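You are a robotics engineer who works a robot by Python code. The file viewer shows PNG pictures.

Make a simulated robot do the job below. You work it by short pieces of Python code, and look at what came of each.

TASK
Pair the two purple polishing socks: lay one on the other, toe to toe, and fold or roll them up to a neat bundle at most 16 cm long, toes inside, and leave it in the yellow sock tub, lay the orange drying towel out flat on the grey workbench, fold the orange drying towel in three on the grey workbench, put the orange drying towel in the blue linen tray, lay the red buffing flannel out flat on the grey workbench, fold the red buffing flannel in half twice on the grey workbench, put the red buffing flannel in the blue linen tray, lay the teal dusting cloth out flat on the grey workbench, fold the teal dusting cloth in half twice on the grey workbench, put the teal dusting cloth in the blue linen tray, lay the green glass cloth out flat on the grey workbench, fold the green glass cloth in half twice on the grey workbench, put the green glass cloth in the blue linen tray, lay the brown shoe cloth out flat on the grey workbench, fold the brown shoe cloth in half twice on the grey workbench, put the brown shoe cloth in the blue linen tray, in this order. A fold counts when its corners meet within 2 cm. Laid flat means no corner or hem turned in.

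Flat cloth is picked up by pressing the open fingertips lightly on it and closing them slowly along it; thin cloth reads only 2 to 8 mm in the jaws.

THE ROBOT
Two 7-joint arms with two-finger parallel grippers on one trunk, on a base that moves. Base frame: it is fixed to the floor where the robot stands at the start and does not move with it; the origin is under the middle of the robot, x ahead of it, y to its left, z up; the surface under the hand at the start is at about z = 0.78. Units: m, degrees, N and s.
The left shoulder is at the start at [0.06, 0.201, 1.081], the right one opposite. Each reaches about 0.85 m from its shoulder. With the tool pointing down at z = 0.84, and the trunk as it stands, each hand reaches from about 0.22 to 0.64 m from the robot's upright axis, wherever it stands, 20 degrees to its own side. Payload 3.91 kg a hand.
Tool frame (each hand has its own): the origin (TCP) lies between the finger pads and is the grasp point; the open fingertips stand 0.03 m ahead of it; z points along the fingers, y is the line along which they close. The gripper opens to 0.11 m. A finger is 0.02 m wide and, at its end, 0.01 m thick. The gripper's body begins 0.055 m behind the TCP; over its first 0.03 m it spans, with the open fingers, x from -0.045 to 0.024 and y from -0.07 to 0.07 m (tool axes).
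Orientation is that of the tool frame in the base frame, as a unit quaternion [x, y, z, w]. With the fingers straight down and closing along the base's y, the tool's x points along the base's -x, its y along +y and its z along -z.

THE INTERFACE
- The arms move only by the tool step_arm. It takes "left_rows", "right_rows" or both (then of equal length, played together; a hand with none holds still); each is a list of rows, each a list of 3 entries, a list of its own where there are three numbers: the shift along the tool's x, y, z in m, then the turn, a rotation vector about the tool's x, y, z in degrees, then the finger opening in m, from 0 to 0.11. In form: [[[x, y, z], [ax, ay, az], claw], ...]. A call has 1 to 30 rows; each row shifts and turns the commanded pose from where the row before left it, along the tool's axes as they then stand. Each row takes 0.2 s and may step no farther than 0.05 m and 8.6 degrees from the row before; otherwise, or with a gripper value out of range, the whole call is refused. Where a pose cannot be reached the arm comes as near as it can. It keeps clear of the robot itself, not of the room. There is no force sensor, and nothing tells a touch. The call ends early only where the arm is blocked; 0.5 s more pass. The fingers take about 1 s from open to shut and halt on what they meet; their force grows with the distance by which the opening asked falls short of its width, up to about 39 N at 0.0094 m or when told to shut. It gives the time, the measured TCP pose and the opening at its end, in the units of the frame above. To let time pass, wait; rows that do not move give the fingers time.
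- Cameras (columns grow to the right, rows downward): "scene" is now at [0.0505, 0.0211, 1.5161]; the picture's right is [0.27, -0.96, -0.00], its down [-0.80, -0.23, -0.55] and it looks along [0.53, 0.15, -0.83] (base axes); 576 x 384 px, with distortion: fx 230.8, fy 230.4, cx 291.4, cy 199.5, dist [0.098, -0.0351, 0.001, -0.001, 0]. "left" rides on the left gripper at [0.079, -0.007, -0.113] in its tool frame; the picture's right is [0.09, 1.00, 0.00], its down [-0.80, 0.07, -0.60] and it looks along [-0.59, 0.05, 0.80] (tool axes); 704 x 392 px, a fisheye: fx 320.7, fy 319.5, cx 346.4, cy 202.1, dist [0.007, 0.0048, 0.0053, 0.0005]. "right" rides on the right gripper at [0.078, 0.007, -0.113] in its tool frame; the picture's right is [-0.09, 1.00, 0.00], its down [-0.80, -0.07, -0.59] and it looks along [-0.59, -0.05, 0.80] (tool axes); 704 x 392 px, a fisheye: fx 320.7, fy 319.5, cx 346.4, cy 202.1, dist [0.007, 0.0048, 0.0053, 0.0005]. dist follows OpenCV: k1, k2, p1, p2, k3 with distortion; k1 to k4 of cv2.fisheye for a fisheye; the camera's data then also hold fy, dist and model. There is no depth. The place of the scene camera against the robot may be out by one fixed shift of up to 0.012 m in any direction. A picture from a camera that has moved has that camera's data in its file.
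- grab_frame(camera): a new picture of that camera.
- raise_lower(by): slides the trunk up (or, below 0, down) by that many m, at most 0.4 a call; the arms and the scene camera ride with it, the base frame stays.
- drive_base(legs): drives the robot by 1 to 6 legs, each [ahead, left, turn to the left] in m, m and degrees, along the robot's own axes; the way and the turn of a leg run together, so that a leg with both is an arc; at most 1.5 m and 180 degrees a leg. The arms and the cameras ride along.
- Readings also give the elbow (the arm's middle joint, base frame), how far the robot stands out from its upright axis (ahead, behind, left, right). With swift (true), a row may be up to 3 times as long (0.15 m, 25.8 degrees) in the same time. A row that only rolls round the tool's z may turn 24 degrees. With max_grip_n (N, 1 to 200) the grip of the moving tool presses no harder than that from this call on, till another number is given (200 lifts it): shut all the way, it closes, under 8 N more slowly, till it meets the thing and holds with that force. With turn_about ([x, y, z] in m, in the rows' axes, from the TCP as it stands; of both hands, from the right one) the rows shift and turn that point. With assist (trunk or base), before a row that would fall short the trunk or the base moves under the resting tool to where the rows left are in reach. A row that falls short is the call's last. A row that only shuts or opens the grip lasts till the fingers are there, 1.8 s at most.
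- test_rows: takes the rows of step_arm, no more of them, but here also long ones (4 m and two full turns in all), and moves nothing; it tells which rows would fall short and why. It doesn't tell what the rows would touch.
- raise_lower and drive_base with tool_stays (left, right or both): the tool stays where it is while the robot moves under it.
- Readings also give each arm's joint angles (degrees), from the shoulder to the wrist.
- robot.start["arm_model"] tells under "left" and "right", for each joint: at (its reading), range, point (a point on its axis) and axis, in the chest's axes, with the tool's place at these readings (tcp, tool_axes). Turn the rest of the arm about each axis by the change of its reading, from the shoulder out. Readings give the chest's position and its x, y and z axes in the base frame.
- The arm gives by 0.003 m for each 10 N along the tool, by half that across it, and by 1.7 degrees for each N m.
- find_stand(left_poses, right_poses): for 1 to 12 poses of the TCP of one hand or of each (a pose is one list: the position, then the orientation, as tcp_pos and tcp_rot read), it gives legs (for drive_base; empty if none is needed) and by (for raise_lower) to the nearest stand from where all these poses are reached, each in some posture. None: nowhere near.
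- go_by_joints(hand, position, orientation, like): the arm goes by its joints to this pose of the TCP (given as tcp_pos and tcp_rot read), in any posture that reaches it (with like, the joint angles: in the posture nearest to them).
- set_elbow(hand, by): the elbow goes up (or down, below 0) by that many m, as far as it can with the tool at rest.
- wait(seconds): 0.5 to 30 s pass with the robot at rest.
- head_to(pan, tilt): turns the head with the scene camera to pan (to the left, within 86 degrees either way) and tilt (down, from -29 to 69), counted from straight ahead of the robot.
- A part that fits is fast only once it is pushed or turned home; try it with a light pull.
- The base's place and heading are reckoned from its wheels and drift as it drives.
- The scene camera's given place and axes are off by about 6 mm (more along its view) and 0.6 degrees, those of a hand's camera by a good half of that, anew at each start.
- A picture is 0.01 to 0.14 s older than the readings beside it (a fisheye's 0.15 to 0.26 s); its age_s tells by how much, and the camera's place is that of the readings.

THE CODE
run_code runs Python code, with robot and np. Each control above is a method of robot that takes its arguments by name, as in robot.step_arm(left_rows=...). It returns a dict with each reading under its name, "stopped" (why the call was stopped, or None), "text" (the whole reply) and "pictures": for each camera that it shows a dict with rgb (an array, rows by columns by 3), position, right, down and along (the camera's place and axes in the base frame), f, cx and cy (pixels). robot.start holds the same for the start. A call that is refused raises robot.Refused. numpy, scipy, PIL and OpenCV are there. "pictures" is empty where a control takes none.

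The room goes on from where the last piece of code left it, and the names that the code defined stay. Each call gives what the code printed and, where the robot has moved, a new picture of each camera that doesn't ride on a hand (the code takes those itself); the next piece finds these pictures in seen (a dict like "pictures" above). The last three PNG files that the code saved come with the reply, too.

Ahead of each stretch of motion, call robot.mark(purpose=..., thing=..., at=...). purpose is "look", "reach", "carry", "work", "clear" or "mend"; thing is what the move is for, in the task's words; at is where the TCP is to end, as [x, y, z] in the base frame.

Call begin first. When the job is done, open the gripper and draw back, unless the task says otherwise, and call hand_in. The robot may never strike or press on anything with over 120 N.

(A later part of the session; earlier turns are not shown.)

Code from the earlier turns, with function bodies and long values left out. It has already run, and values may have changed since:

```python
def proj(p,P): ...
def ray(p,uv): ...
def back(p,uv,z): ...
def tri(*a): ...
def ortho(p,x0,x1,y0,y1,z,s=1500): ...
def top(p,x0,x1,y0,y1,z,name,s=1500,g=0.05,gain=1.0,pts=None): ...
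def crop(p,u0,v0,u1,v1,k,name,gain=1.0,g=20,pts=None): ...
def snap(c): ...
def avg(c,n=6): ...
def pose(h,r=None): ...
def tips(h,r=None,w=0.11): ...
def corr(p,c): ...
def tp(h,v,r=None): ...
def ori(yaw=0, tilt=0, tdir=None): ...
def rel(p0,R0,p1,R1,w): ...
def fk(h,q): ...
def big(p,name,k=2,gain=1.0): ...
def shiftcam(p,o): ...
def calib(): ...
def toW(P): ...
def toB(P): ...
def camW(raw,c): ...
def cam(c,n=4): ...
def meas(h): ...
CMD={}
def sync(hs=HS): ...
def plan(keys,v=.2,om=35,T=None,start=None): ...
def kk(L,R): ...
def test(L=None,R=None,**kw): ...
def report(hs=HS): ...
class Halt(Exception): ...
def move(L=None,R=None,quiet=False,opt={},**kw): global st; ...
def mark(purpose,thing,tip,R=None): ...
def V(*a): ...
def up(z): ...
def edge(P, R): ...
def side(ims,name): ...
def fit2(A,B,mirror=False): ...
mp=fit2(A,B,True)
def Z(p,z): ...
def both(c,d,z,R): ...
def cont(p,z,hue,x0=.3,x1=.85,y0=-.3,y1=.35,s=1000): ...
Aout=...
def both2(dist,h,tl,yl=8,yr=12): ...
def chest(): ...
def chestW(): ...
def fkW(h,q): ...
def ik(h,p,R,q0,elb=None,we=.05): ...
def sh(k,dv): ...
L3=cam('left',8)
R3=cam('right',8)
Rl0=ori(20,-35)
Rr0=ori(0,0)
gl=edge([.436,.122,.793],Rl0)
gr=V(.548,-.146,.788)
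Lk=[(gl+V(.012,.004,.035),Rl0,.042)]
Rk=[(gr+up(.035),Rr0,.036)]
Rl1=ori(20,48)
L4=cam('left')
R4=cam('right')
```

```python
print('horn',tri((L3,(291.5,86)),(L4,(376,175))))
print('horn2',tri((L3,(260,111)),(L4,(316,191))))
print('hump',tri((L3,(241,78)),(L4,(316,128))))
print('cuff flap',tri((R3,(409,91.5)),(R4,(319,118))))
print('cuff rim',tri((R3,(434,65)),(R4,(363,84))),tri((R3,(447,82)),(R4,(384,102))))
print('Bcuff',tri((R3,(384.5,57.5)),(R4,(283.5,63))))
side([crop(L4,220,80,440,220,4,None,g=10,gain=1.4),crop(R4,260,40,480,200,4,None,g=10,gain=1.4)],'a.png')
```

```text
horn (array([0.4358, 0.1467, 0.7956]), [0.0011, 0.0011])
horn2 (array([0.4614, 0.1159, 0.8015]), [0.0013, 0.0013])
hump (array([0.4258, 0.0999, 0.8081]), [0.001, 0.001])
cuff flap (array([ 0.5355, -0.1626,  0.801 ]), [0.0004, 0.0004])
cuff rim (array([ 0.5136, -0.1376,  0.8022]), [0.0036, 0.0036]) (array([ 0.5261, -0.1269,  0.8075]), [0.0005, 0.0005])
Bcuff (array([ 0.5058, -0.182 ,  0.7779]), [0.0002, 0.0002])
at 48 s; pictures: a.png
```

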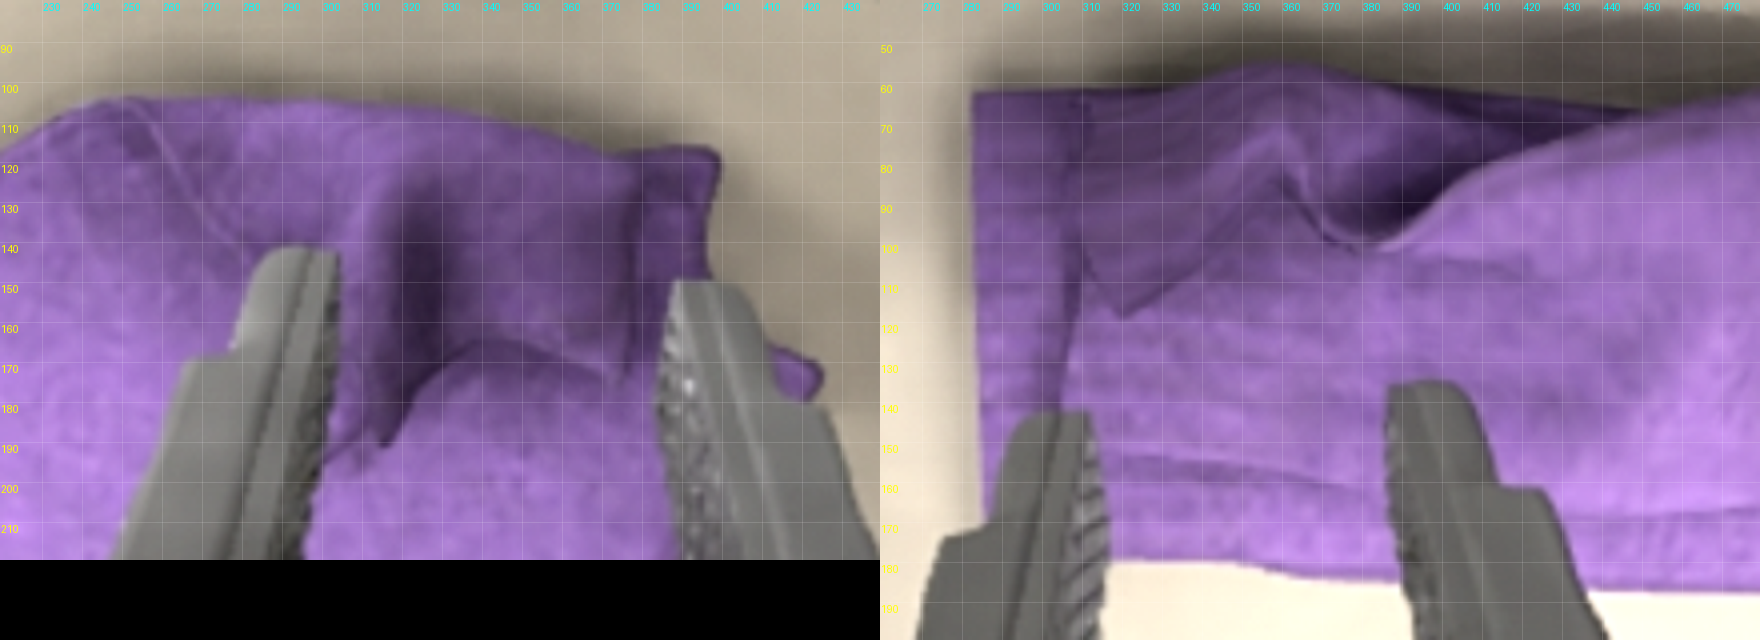

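```python
gl=edge([.438,.116,.793],Rl0); gr=V(.552,-.146,.786)
move([(gl+V(.004,.001,.012),),(gl,)],[(gr+up(.012),),(gr,)],v=[.08,.03])
move([(None,None,0.0),(None,)],[(None,None,0.0),(None,)],T=[1.3,.2])
L4=cam('left');R4=cam('right')
side([crop(L4,200,20,500,220,3,None,g=0,gain=1.3),crop(R4,200,20,500,220,3,None,g=0,gain=1.3)],'a.png')
```

```text
t 48.9 rows 5
left tip [0.4294 0.1124 0.7999] err mm [-1.  -0.8  1.1] deg 0.3 w 0.0421 q [26.8, 75.6, 49.1, 79.2, 131.5, -84.9, -121.0] elb [0.36 0.37 1.11]
right tip [ 0.5503 -0.1449  0.7871] err mm [-1.7  1.1  1.1] deg 0.2 w 0.0359 q [-13.5, 60.9, -15.2, 81.5, -10.1, 41.0, 13.3] elb [ 0.35 -0.19  1.26]
t 61.9 rows 9
left tip [0.4308 0.1134 0.7993] err mm [0.5 0.2 0.5] deg 0.4 w 0.0035 q [27.0, 75.5, 49.1, 79.5, 131.3, -84.6, -121.2] elb [0.35 0.37 1.11]
right tip [ 0.5507 -0.1453  0.7868] err mm [-1.3  0.7  0.8] deg 0.2 w 0.003 q [-13.6, 60.7, -15.4, 81.9, -10.2, 40.7, 13.4] elb [ 0.35 -0.19  1.26]
at 62 s; pictures: scene, a.png
```

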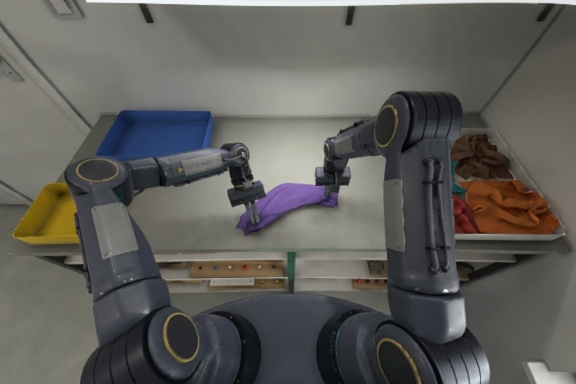

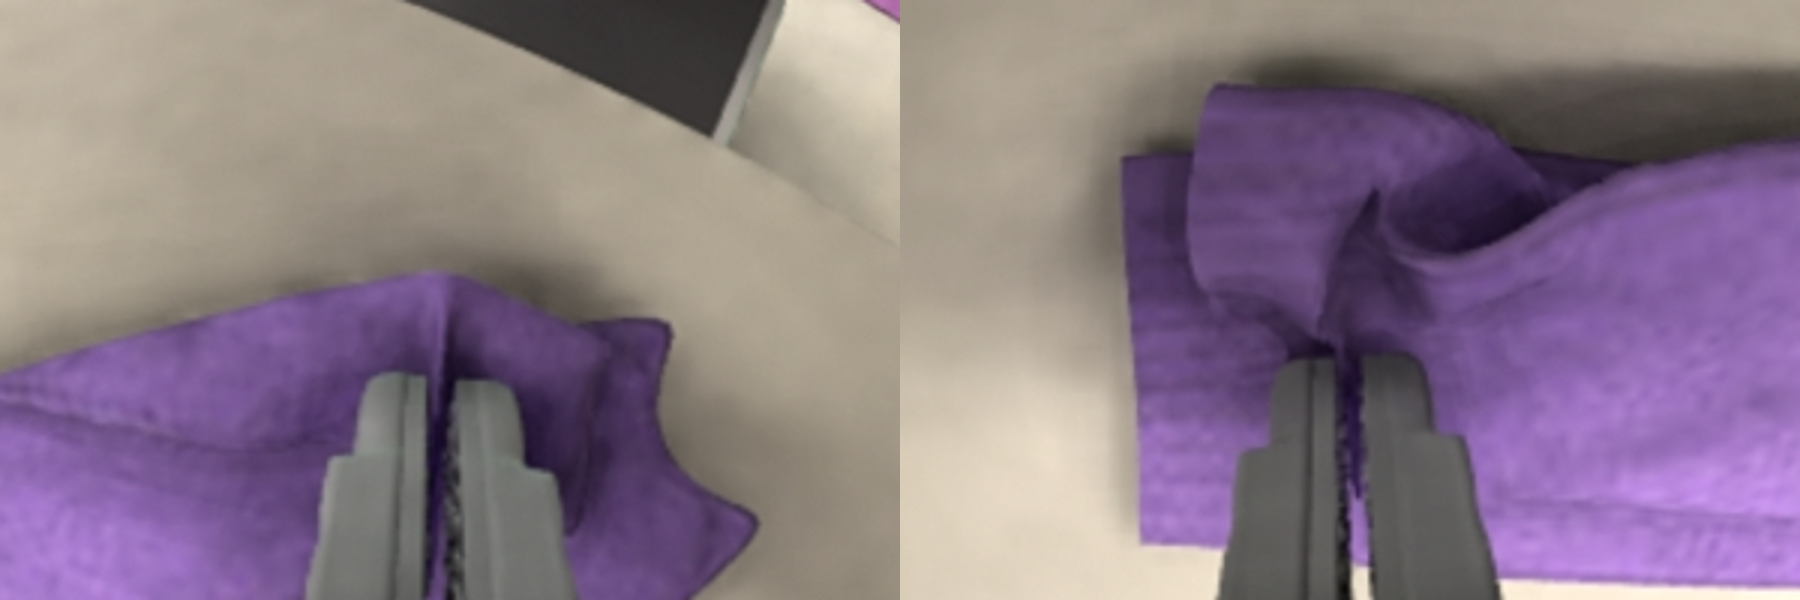

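```python
Rl1=ori(28,45)
Lk=[(V(.44,.122,.83),ori(22,-15)),(V(.43,.135,.835),ori(26,15)),(edge([.408,.135,.802],Rl1),Rl1)]
Rk=[(V(.553,-.142,.825),),(V(.562,-.142,.835),),(V(.578,-.146,.79),)]
if test(Lk,Rk):
    mark('mend','purple polishing sock',Lk[-1][0],Rl1)
    move(Lk,Rk,v=.07)
    L4=cam('left');R4=cam('right');S4=cam('scene')
    top(S4,.35,.7,-.25,.25,.787,'a.png',s=2600,pts=list(mp(Aout)));big(L4,'b.png',gain=1.2);big(R4,'c.png',gain=1.3)
```

```text
test 13 every row is in reach
t 65.0 rows 13
left tip [0.4132 0.1393 0.811 ] err mm [-1.   0.9  1.9] deg 0.4 w 0.0035 q [1.3, 67.6, 25.8, 131.9, 54.4, -85.4, -21.9] elb [0.37 0.25 1.2 ]
right tip [ 0.5765 -0.1461  0.7896] err mm [-1.5 -0.1 -0.4] deg 0.2 w 0.003 q [-12.2, 63.2, -14.7, 74.5, -9.7, 45.3, 12.1] elb [ 0.36 -0.19  1.25]
at 65 s; pictures: scene, a.png, b.png, c.png
```

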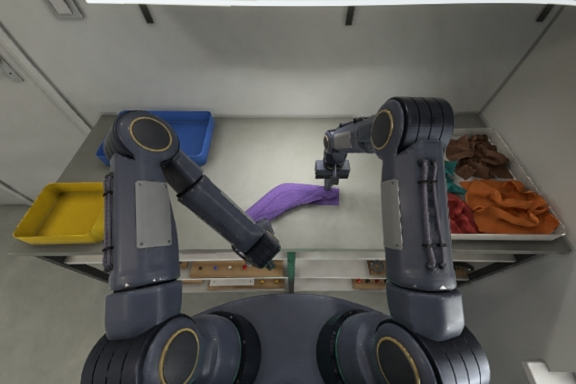

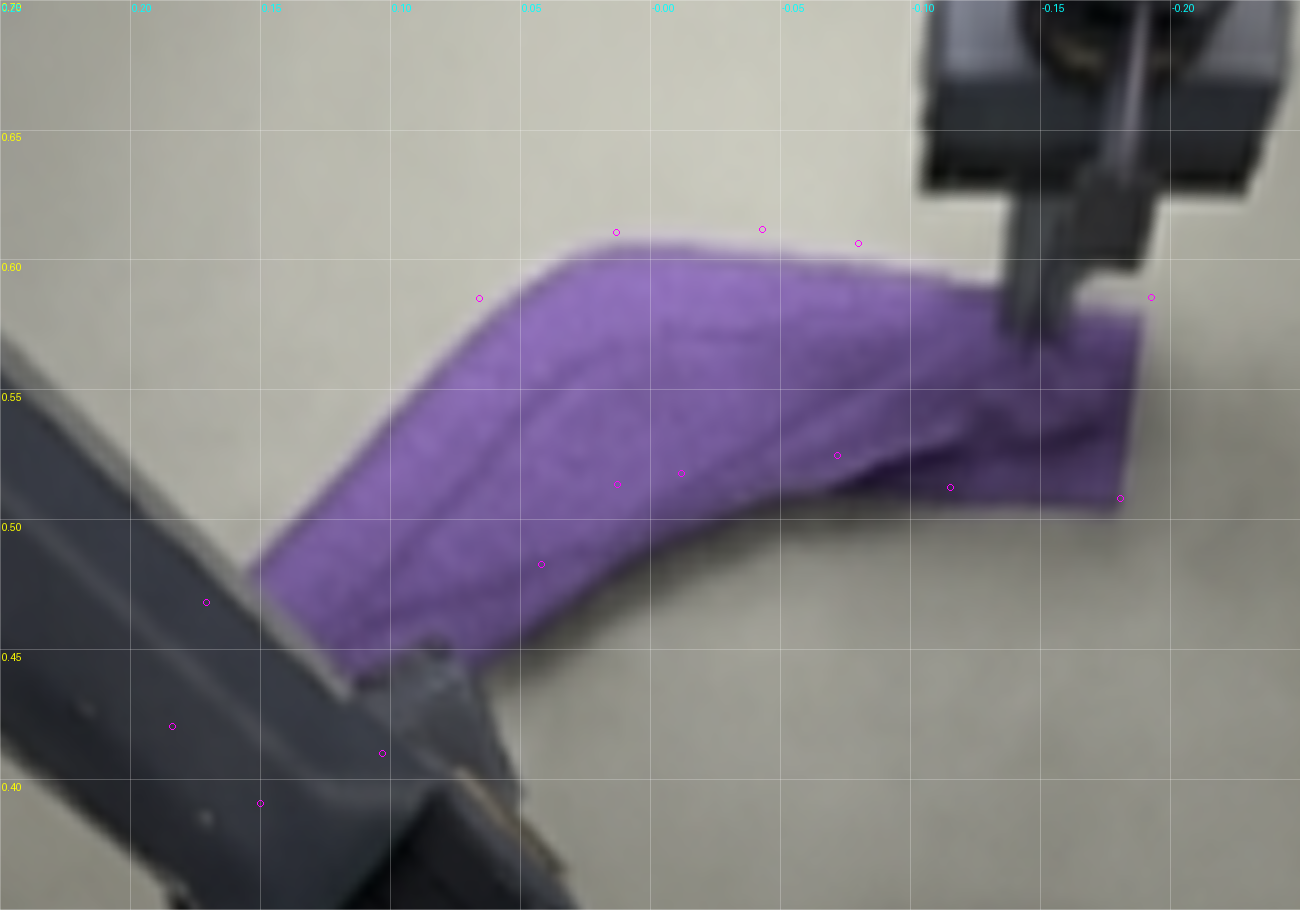

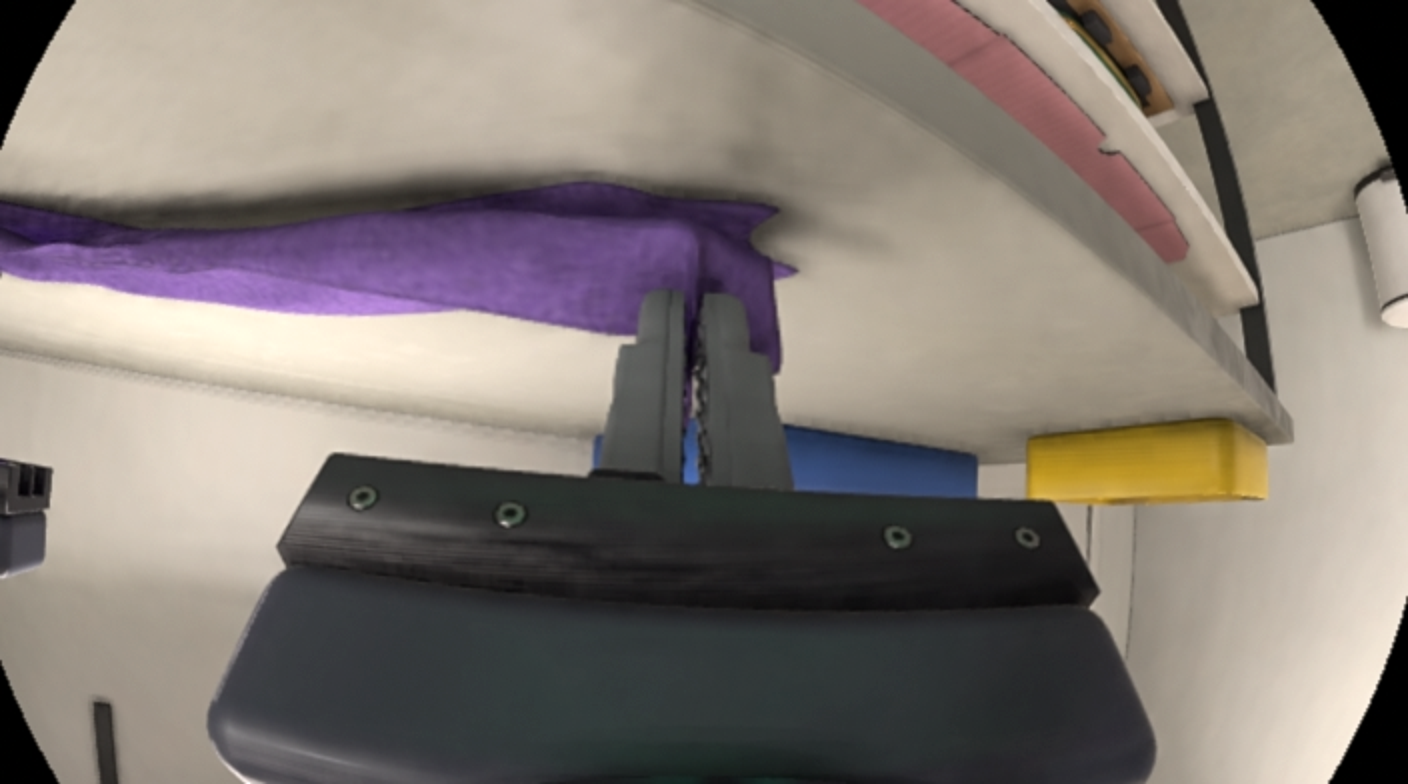

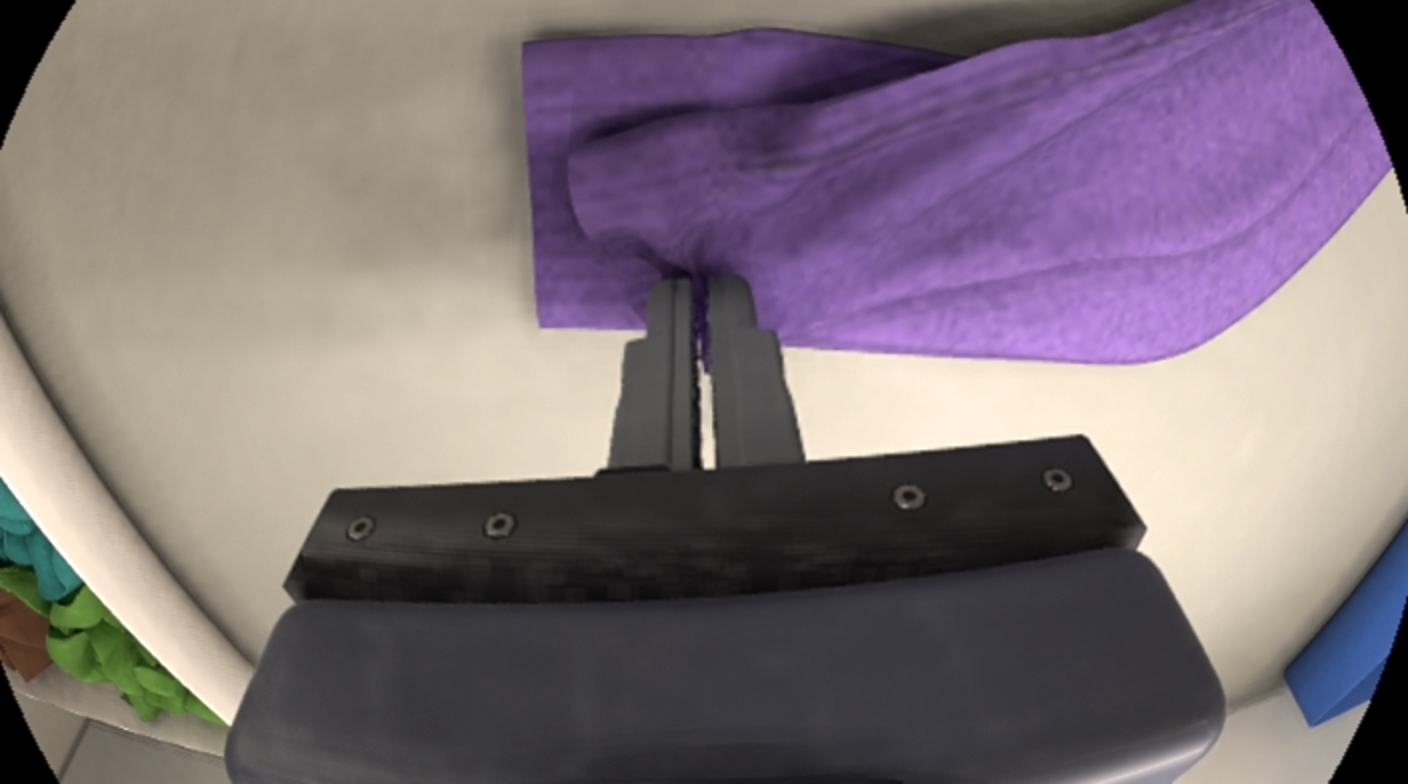

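```python
Rl2=ori(30,60)
cr=CMD['right'][0]
Lk=[(edge([.398,.135,.808],Rl2),Rl2),(edge([.392,.134,.806],Rl2),Rl2,.025),(edge([.372,.13,.808],Rl2),Rl2,.035),(V(.385,.16,.86),ori(25,35),.05),(V(.40,.22,.92),ori(20,5),.06)]
Rk=[(V(.578,-.144,.786),),(V(.577,-.152,.786),None,.026),(V(.577,-.156,.787),None,.04),(V(.575,-.13,.835),),(V(.565,-.02,.86),ori(15,0),.035)]
if test(Lk,Rk):
    mark('clear','purple polishing sock',Lk[-1][0])
    move(Lk,Rk,v=.15,T=[.5,.6,.5,0,0])
    L4=cam('left');R4=cam('right');S4=cam('scene')
    top(S4,.35,.7,-.25,.25,.787,'a.png',s=2600,pts=list(mp(Aout)));big(L4,'b.png',gain=1.2);big(R4,'c.png',gain=1.3)
```

```text
test 15 left hand would fall short: row 5 (row 5: the arm would meet the robot's body; short by 0.018 m and 0.0 degrees; another posture of the arm reaches the last pose; with assist the robot looks for a place from which the rows are in reach)
at 65 s; pictures: scene
```

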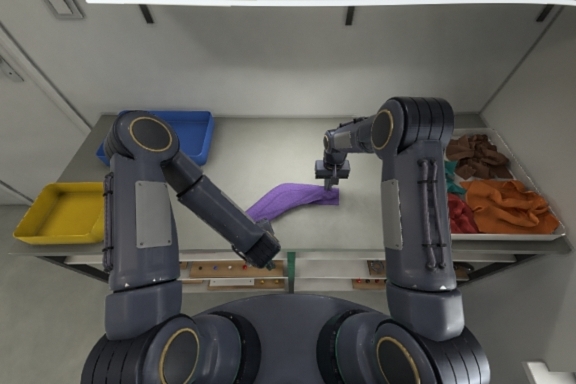

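```python
for tl,yw in((56,22),(54,18),(50,20),(46,25)):
    Rl2=ori(yw,tl)
    Lk=[(edge([.398,.137,.804],Rl2),Rl2),(edge([.394,.136,.802],Rl2),Rl2,.025),(edge([.375,.132,.804],Rl2),ori(yw,tl-5),.035),(V(.385,.16,.86),ori(22,30),.05),(V(.40,.22,.92),ori(20,5),.06)]
    if test(Lk,Rk):
        print(tl,yw)
        mark('clear','purple polishing sock',Lk[-1][0])
        move(Lk,Rk,v=.15,T=[.5,.6,.5,0,0])
        L4=cam('left');R4=cam('right');S4=cam('scene')
        top(S4,.35,.7,-.25,.25,.787,'a.png',s=2600,pts=list(mp(Aout)));big(L4,'b.png',gain=1.2);big(R4,'c.png',gain=1.3)
        break
```

```text
test 12 every row is in reach
56 22
t 68.7 rows 16
left tip [0.3971 0.2209 0.921 ] err mm [-2.9  0.9  1. ] deg 0.5 w 0.06 q [36.5, 27.7, 47.6, 120.4, 124.3, -53.8, -113.7] elb [0.19 0.39 1.33]
right tip [ 0.5648 -0.0187  0.8619] err mm [-0.2  1.3  1.9] deg 0.4 w 0.0351 q [-25.5, 62.1, -10.7, 70.3, -11.7, 55.6, 12.3] elb [ 0.33 -0.14  1.27]
at 69 s; pictures: scene, a.png, b.png, c.png
```

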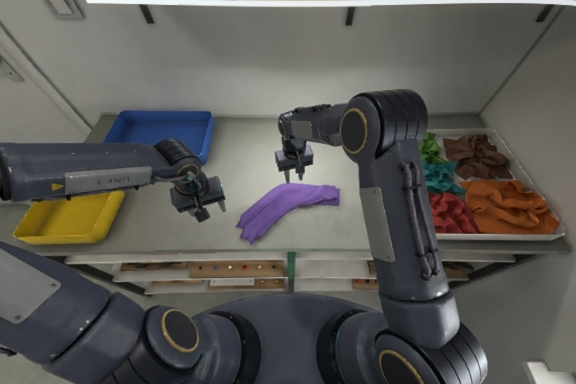

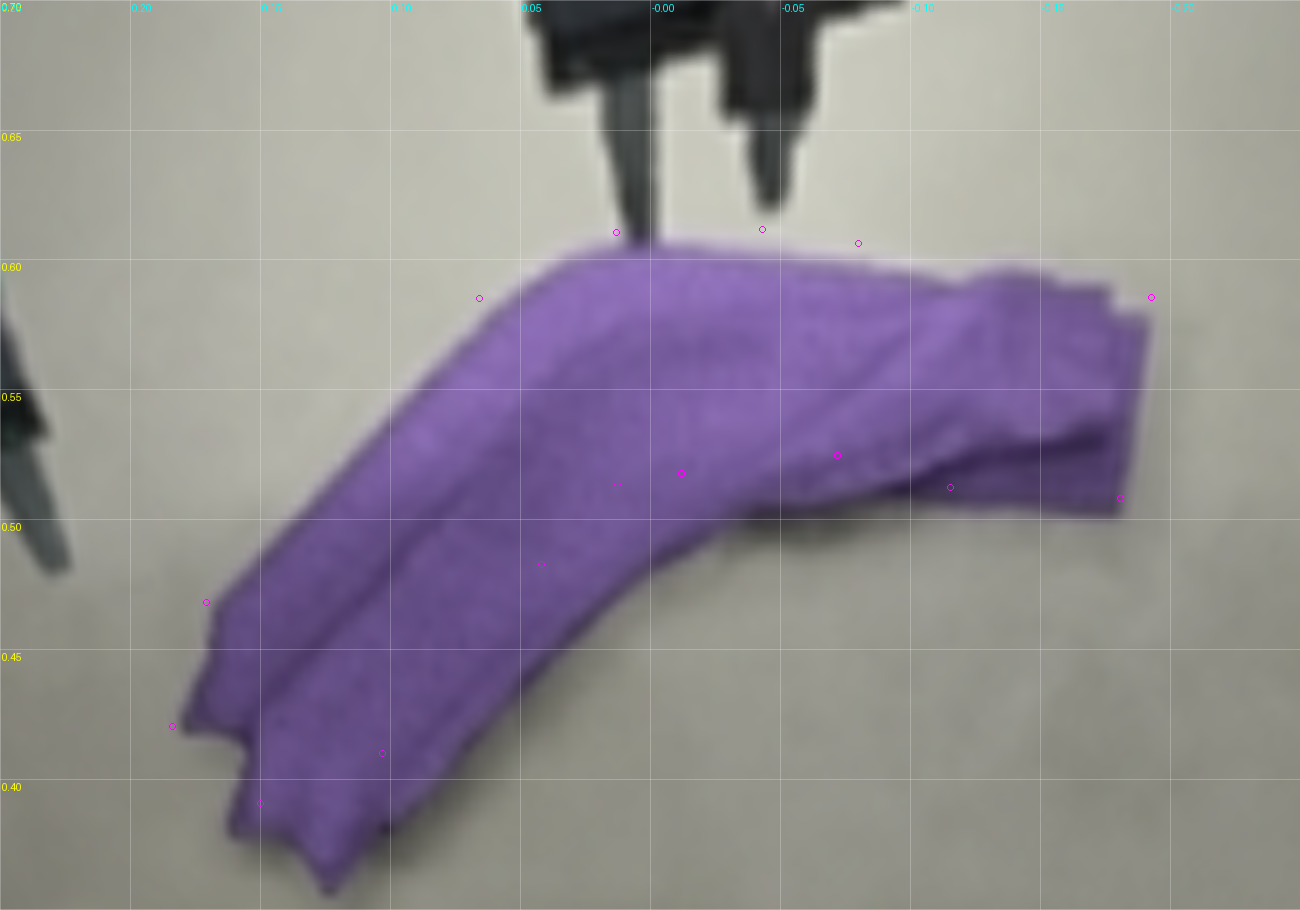

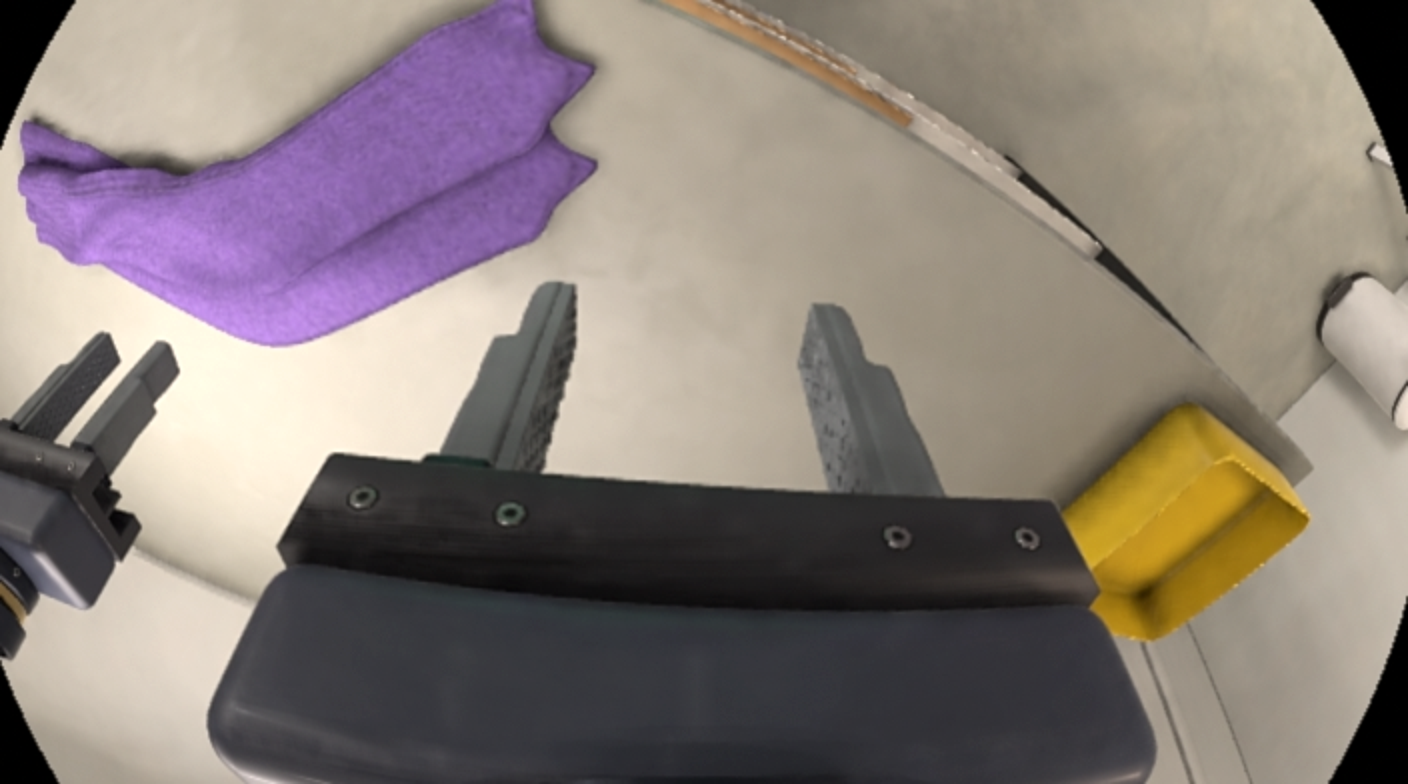

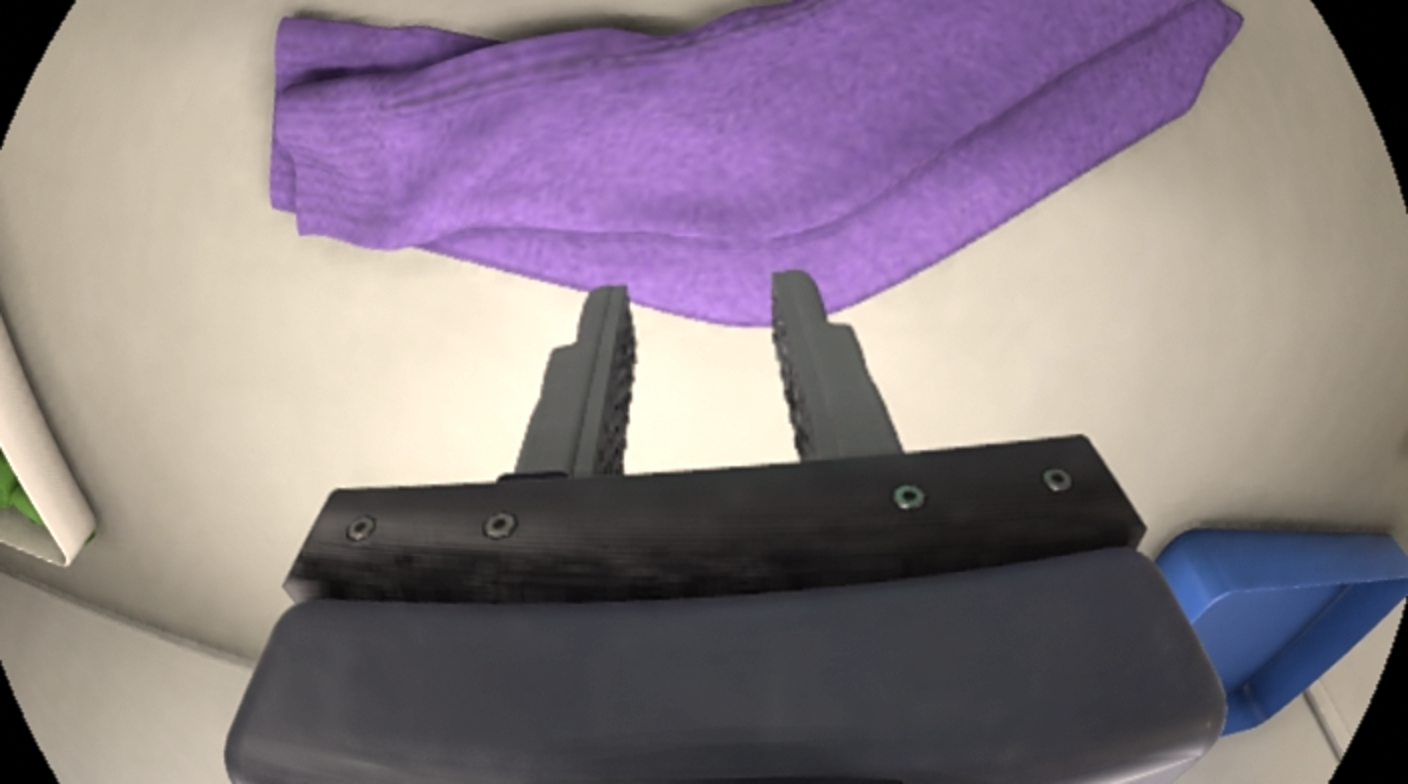

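```python
Rl0=ori(40,0);Rr0=ori(15,0)
gl=V(.418,.122,.786);gr=V(.555,0.0,.786)
dl=V(.038,.021,0);dr=V(.032,.003,0)
Lk=[(gl+up(.03),Rl0,.03),(gl,)];Rk=[(gr+up(.03),Rr0,.03),(gr,)]
if test(Lk+[(gl+dl,)],Rk+[(gr+dr,)]):
    mark('mend','purple polishing sock',gl+dl)
    move(Lk,Rk,v=[.18,.05])
    move([(None,None,0.0),(None,)],[(None,None,0.0),(None,)],T=[1.0,.2])
    move([(gl+dl*.3+up(.012),),(gl+dl*.8+up(.012),),(gl+dl,)],[(gr+dr*.3+up(.012),),(gr+dr*.8+up(.012),),(gr+dr,)],v=.05)
    L4=cam('left');R4=cam('right');S4=cam('scene')
    top(S4,.35,.7,-.25,.25,.787,'a.png',s=2600,pts=list(mp(Aout)));big(L4,'b.png',gain=1.2);big(R4,'c.png',gain=1.3)
```

```text
test 7 every row is in reach
t 71.0 rows 9
left tip [0.4174 0.1219 0.7874] err mm [-0.6 -0.1  1.4] deg 0.3 w 0.0307 q [15.2, 55.7, 30.2, 111.8, 107.1, -47.2, -71.2] elb [0.33 0.34 1.23]
right tip [0.5547 0.0014 0.7852] err mm [-0.3  1.4 -0.8] deg 0.4 w 0.0305 q [-25.2, 70.5, -10.8, 70.3, -11.8, 47.2, 14.7] elb [ 0.35 -0.11  1.23]
t 88.0 rows 8
left tip [0.4178 0.122  0.7873] err mm [-0.2  0.   1.3] deg 0.4 w 0.0 q [15.3, 55.6, 30.1, 111.9, 107.0, -46.8, -70.7] elb [0.33 0.34 1.24]
right tip [0.555  0.0013 0.7852] err mm [-0.   1.3 -0.8] deg 0.4 w 0.0029 q [-25.4, 70.5, -11.0, 70.3, -11.9, 47.2, 14.9] elb [ 0.35 -0.11  1.23]
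t 90.3 rows 7
left tip [0.4545 0.1423 0.7872] err mm [-1.5 -0.7  1.2] deg 0.4 w 0.0 q [18.5, 56.7, 31.1, 104.8, 110.5, -49.4, -80.2] elb [0.33 0.35 1.22]
right tip [0.586  0.0033 0.7847] err mm [-1.   0.3 -1.3] deg 0.4 w 0.0028 q [-23.5, 74.5, -10.4, 60.3, -11.5, 52.8, 12.9] elb [ 0.36 -0.11  1.21]
at 90 s; pictures: scene, a.png, b.png, c.png
```

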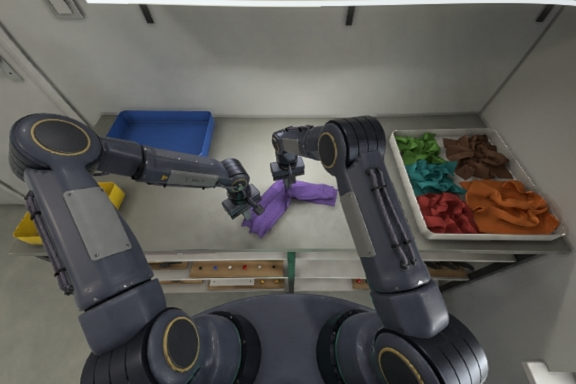

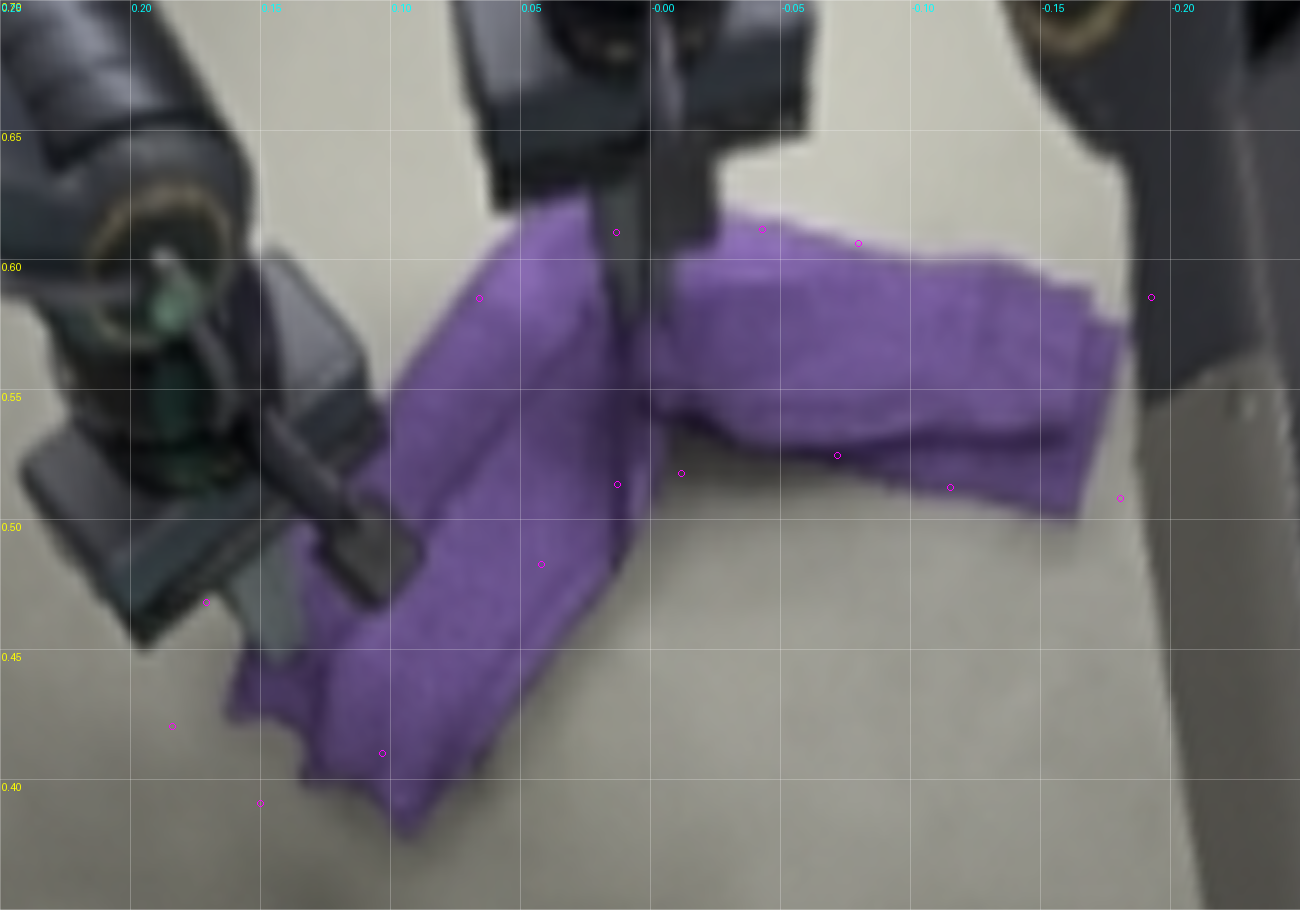

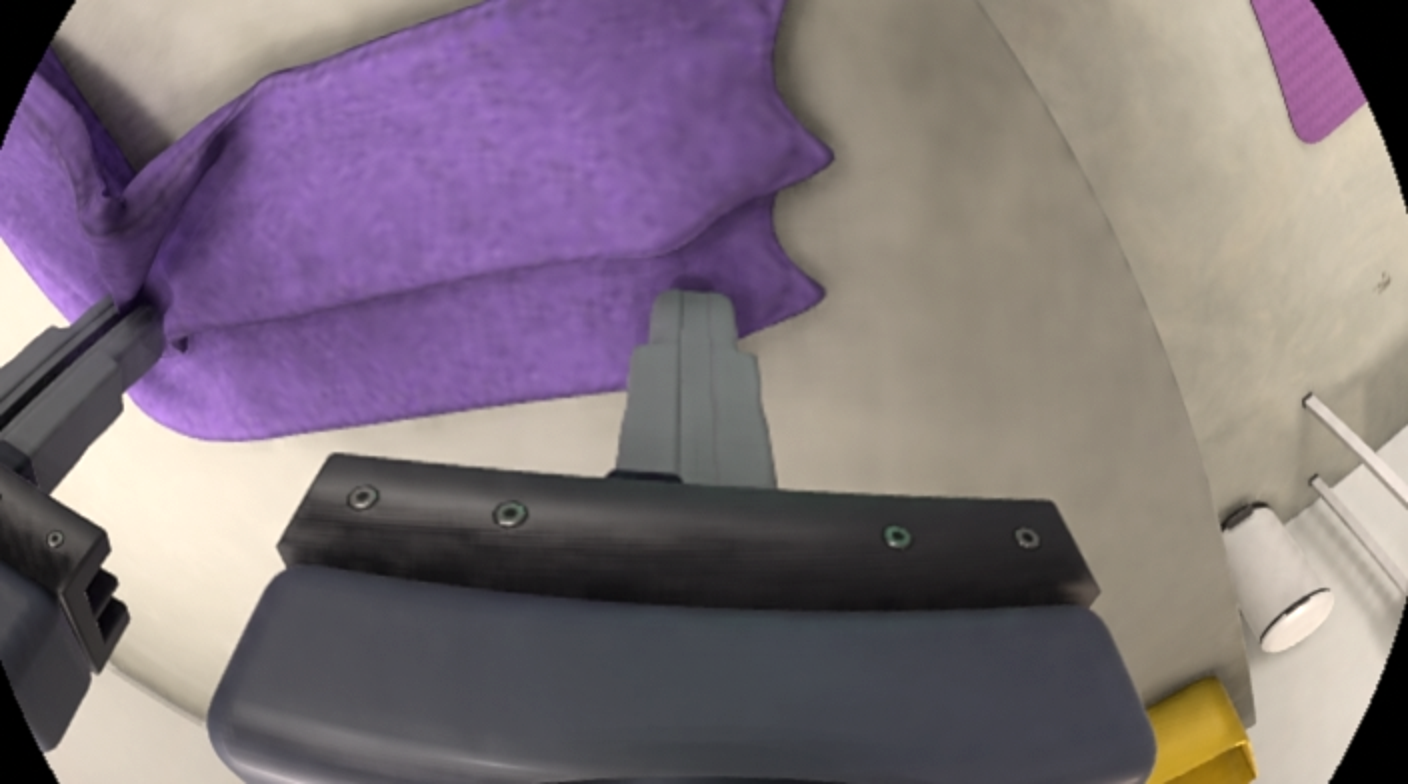

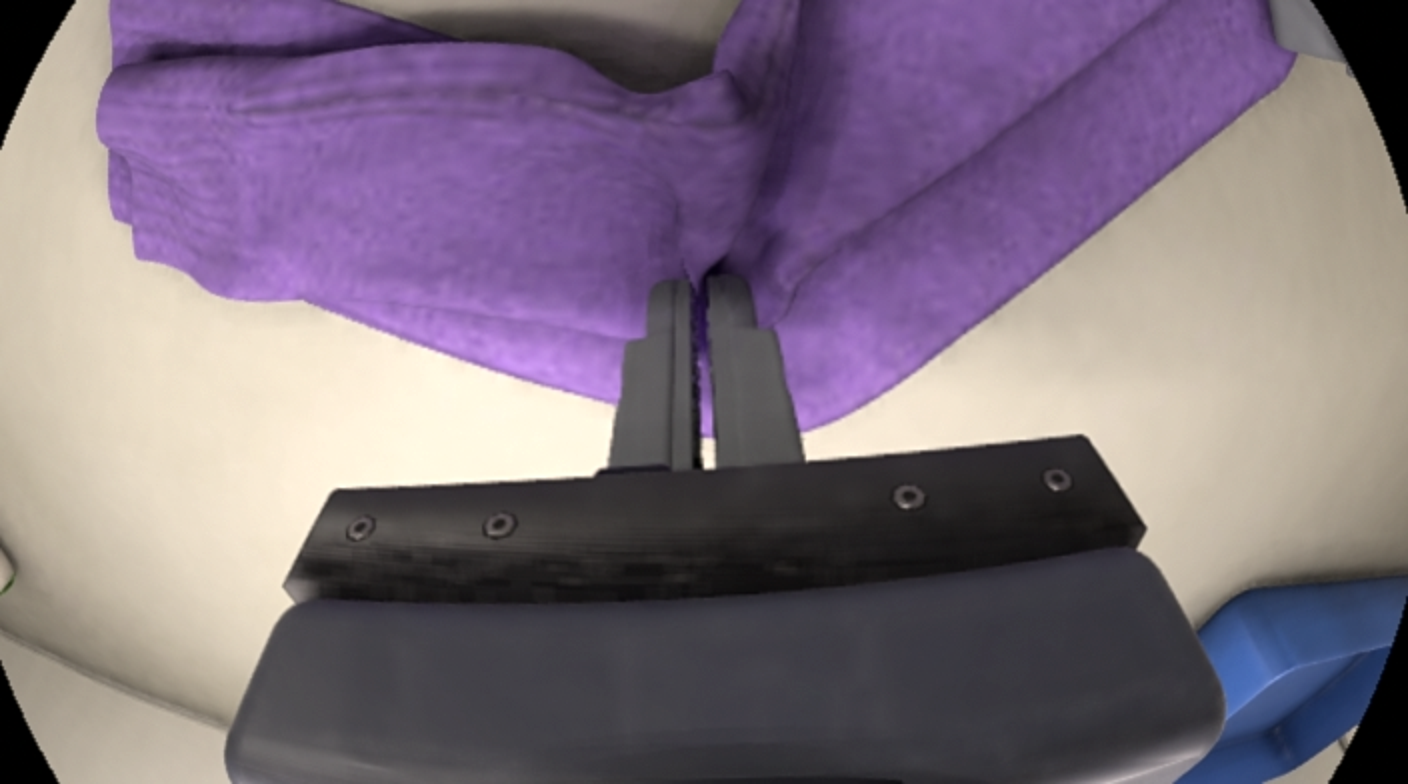

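```python
cl=CMD['left'][0]
Lk=[(cl+up(.025),None,.01),(V(.43,.13,.835),None,.025),(V(.41,.11,.84),None,.035),(V(.405,.10,.84),None,.035)]
Rk=[(V(.572,.002,.7855),),(V(.566,.002,.7855),None,.025),(V(.562,.002,.7855),None,.05),(V(.56,0,.84),None,.035)]
mark('mend','purple polishing sock',Lk[-1][0])
move(Lk,Rk,v=.12,T=[.3,.6,.6,0])
L4=cam('left');R4=cam('right');S4=cam('scene')
top(S4,.35,.7,-.25,.25,.787,'a.png',s=2600,pts=list(mp(Aout)));big(L4,'b.png',gain=1.2);big(R4,'c.png',gain=1.3)
```

```text
t 92.9 rows 11
left tip [0.4033 0.1    0.8417] err mm [-1.7  0.   1.7] deg 0.3 w 0.0343 q [12.6, 49.2, 35.7, 114.5, 114.7, -51.9, -70.6] elb [0.31 0.33 1.27]
right tip [ 0.5591 -0.0011  0.8393] err mm [-0.9 -1.1 -0.7] deg 0.4 w 0.0355 q [-26.5, 65.2, -10.5, 69.7, -11.5, 53.5, 14.1] elb [ 0.34 -0.12  1.26]
at 93 s; pictures: scene, a.png, b.png, c.png
```

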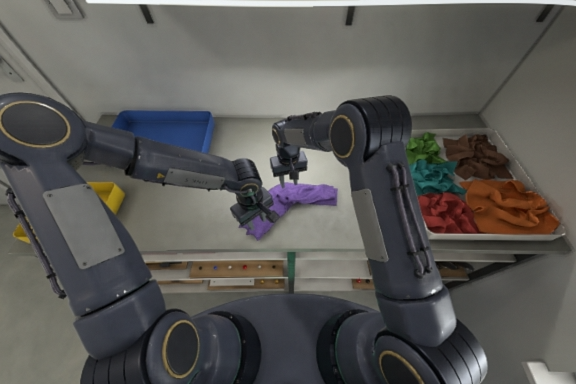

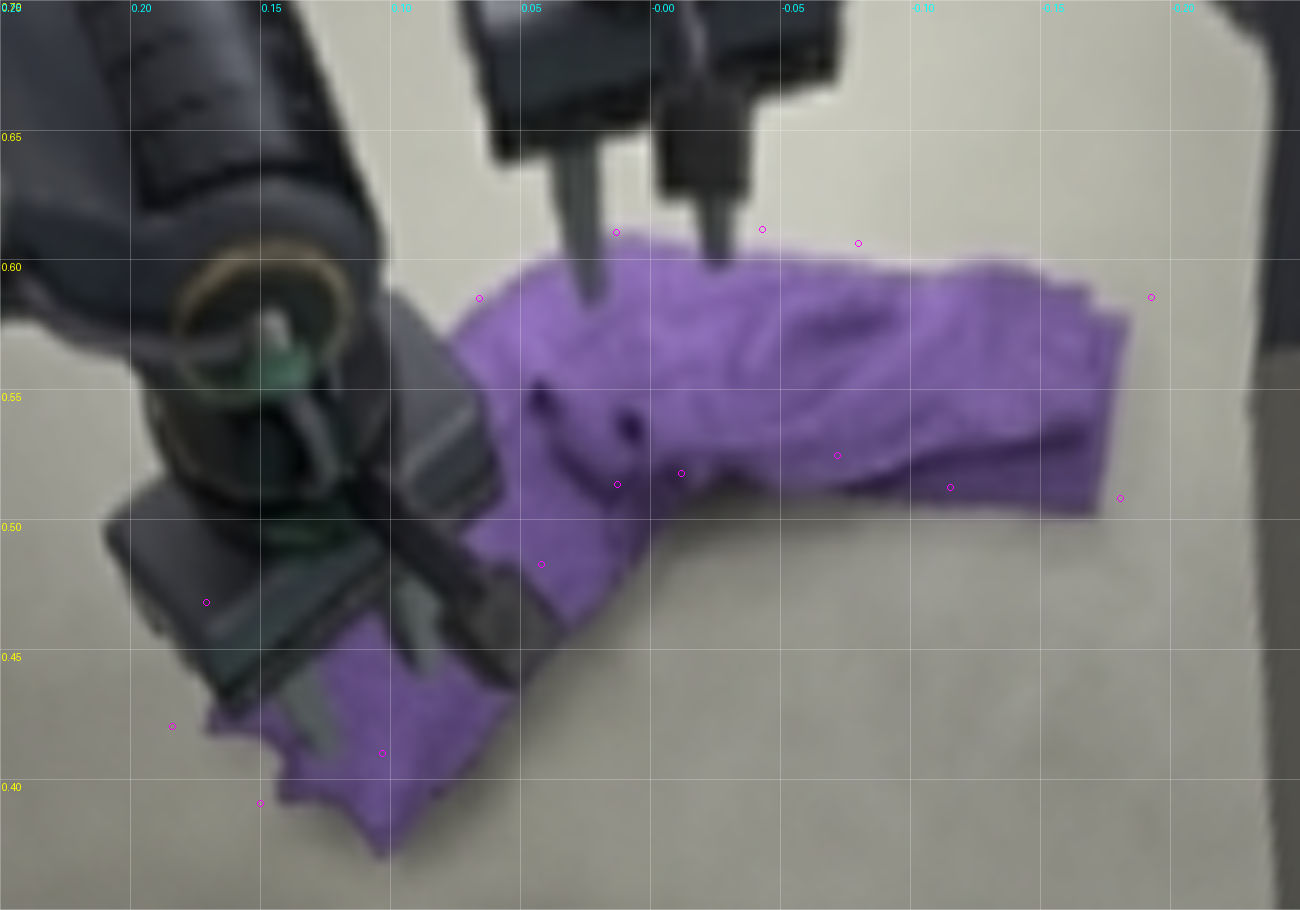

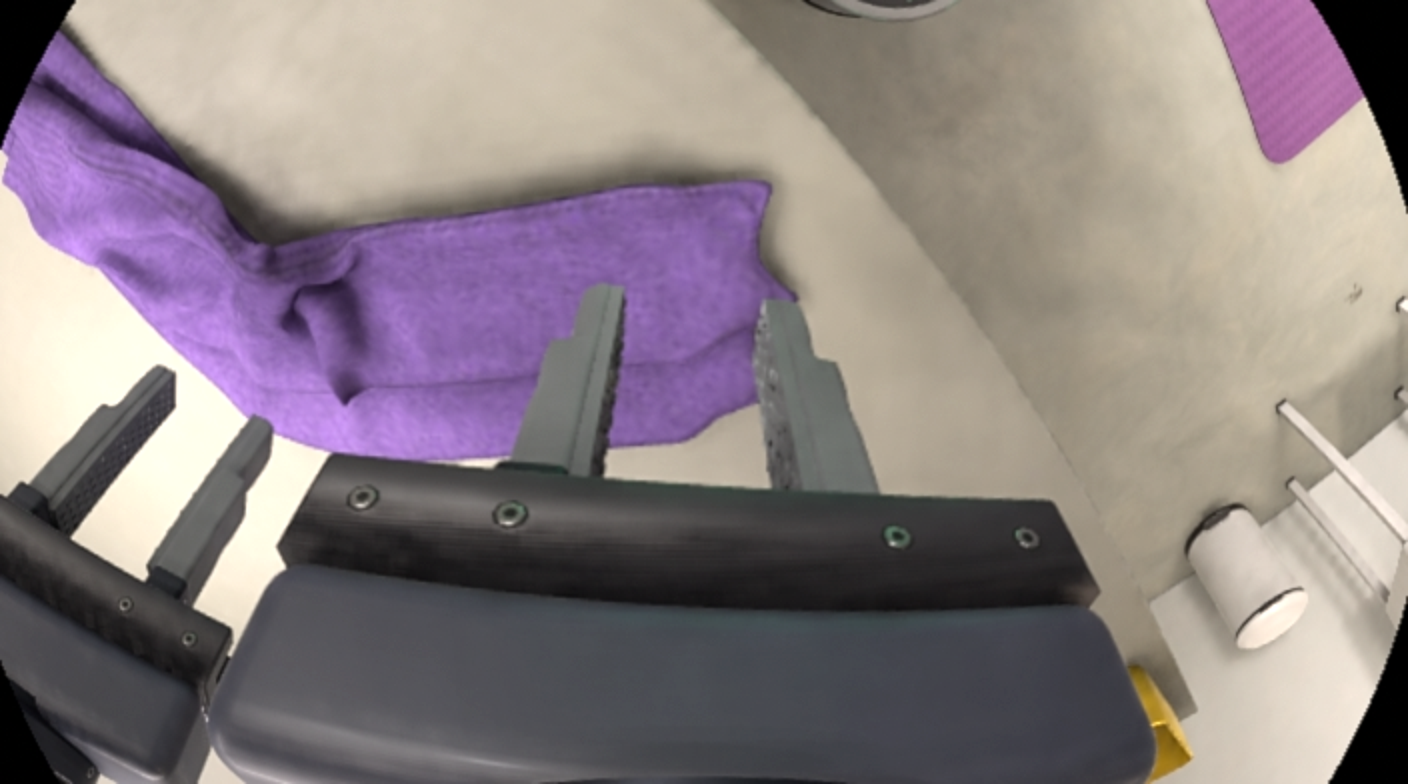

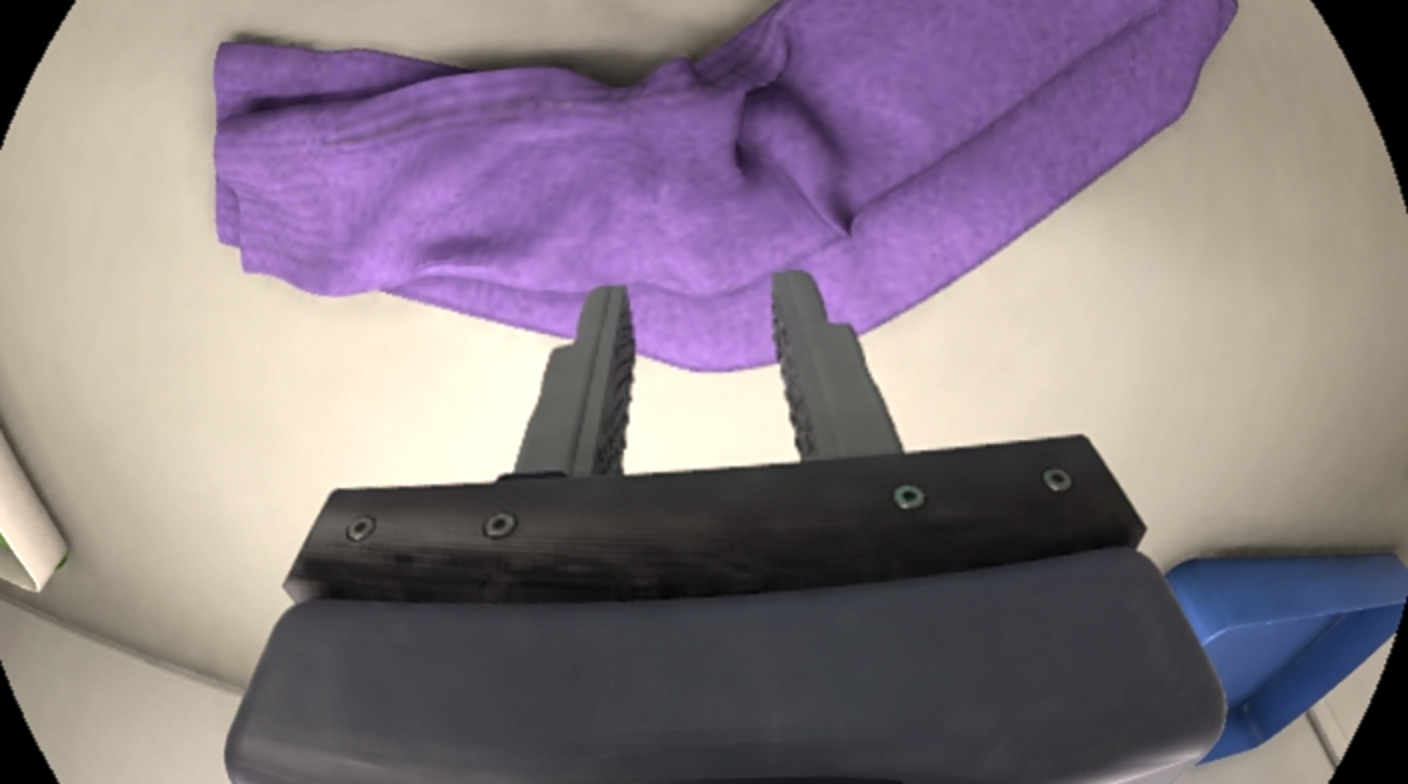

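```python
Bo=mp(Aout)
# lower sock's foot now: outer shoulder and outer horn as seen
b1=back(L4,(345,220),.779)[:2]; b2=back(S4,(240.5,227.5),.779)[:2]; print(b1,b2,Bo[9],Bo[8])
off=b1-Bo[9]
top(L4,.34,.62,-.08,.22,.783,'a.png',s=3500,g=.02,gain=1.2,pts=list(Bo+off))
print(tri((L4,(173,202)),(R4,(425,117))),tri((L4,(153,145)),(R4,(378,46))))
```

```text
[0.4679 0.1655] [0.4207 0.1647] [0.4684 0.1705] [0.4206 0.1837]
(array([0.5454, 0.0453, 0.7986]), [0.0017, 0.0017]) (array([0.5077, 0.0073, 0.8002]), [0.0013, 0.0013])
at 93 s; pictures: a.png
```

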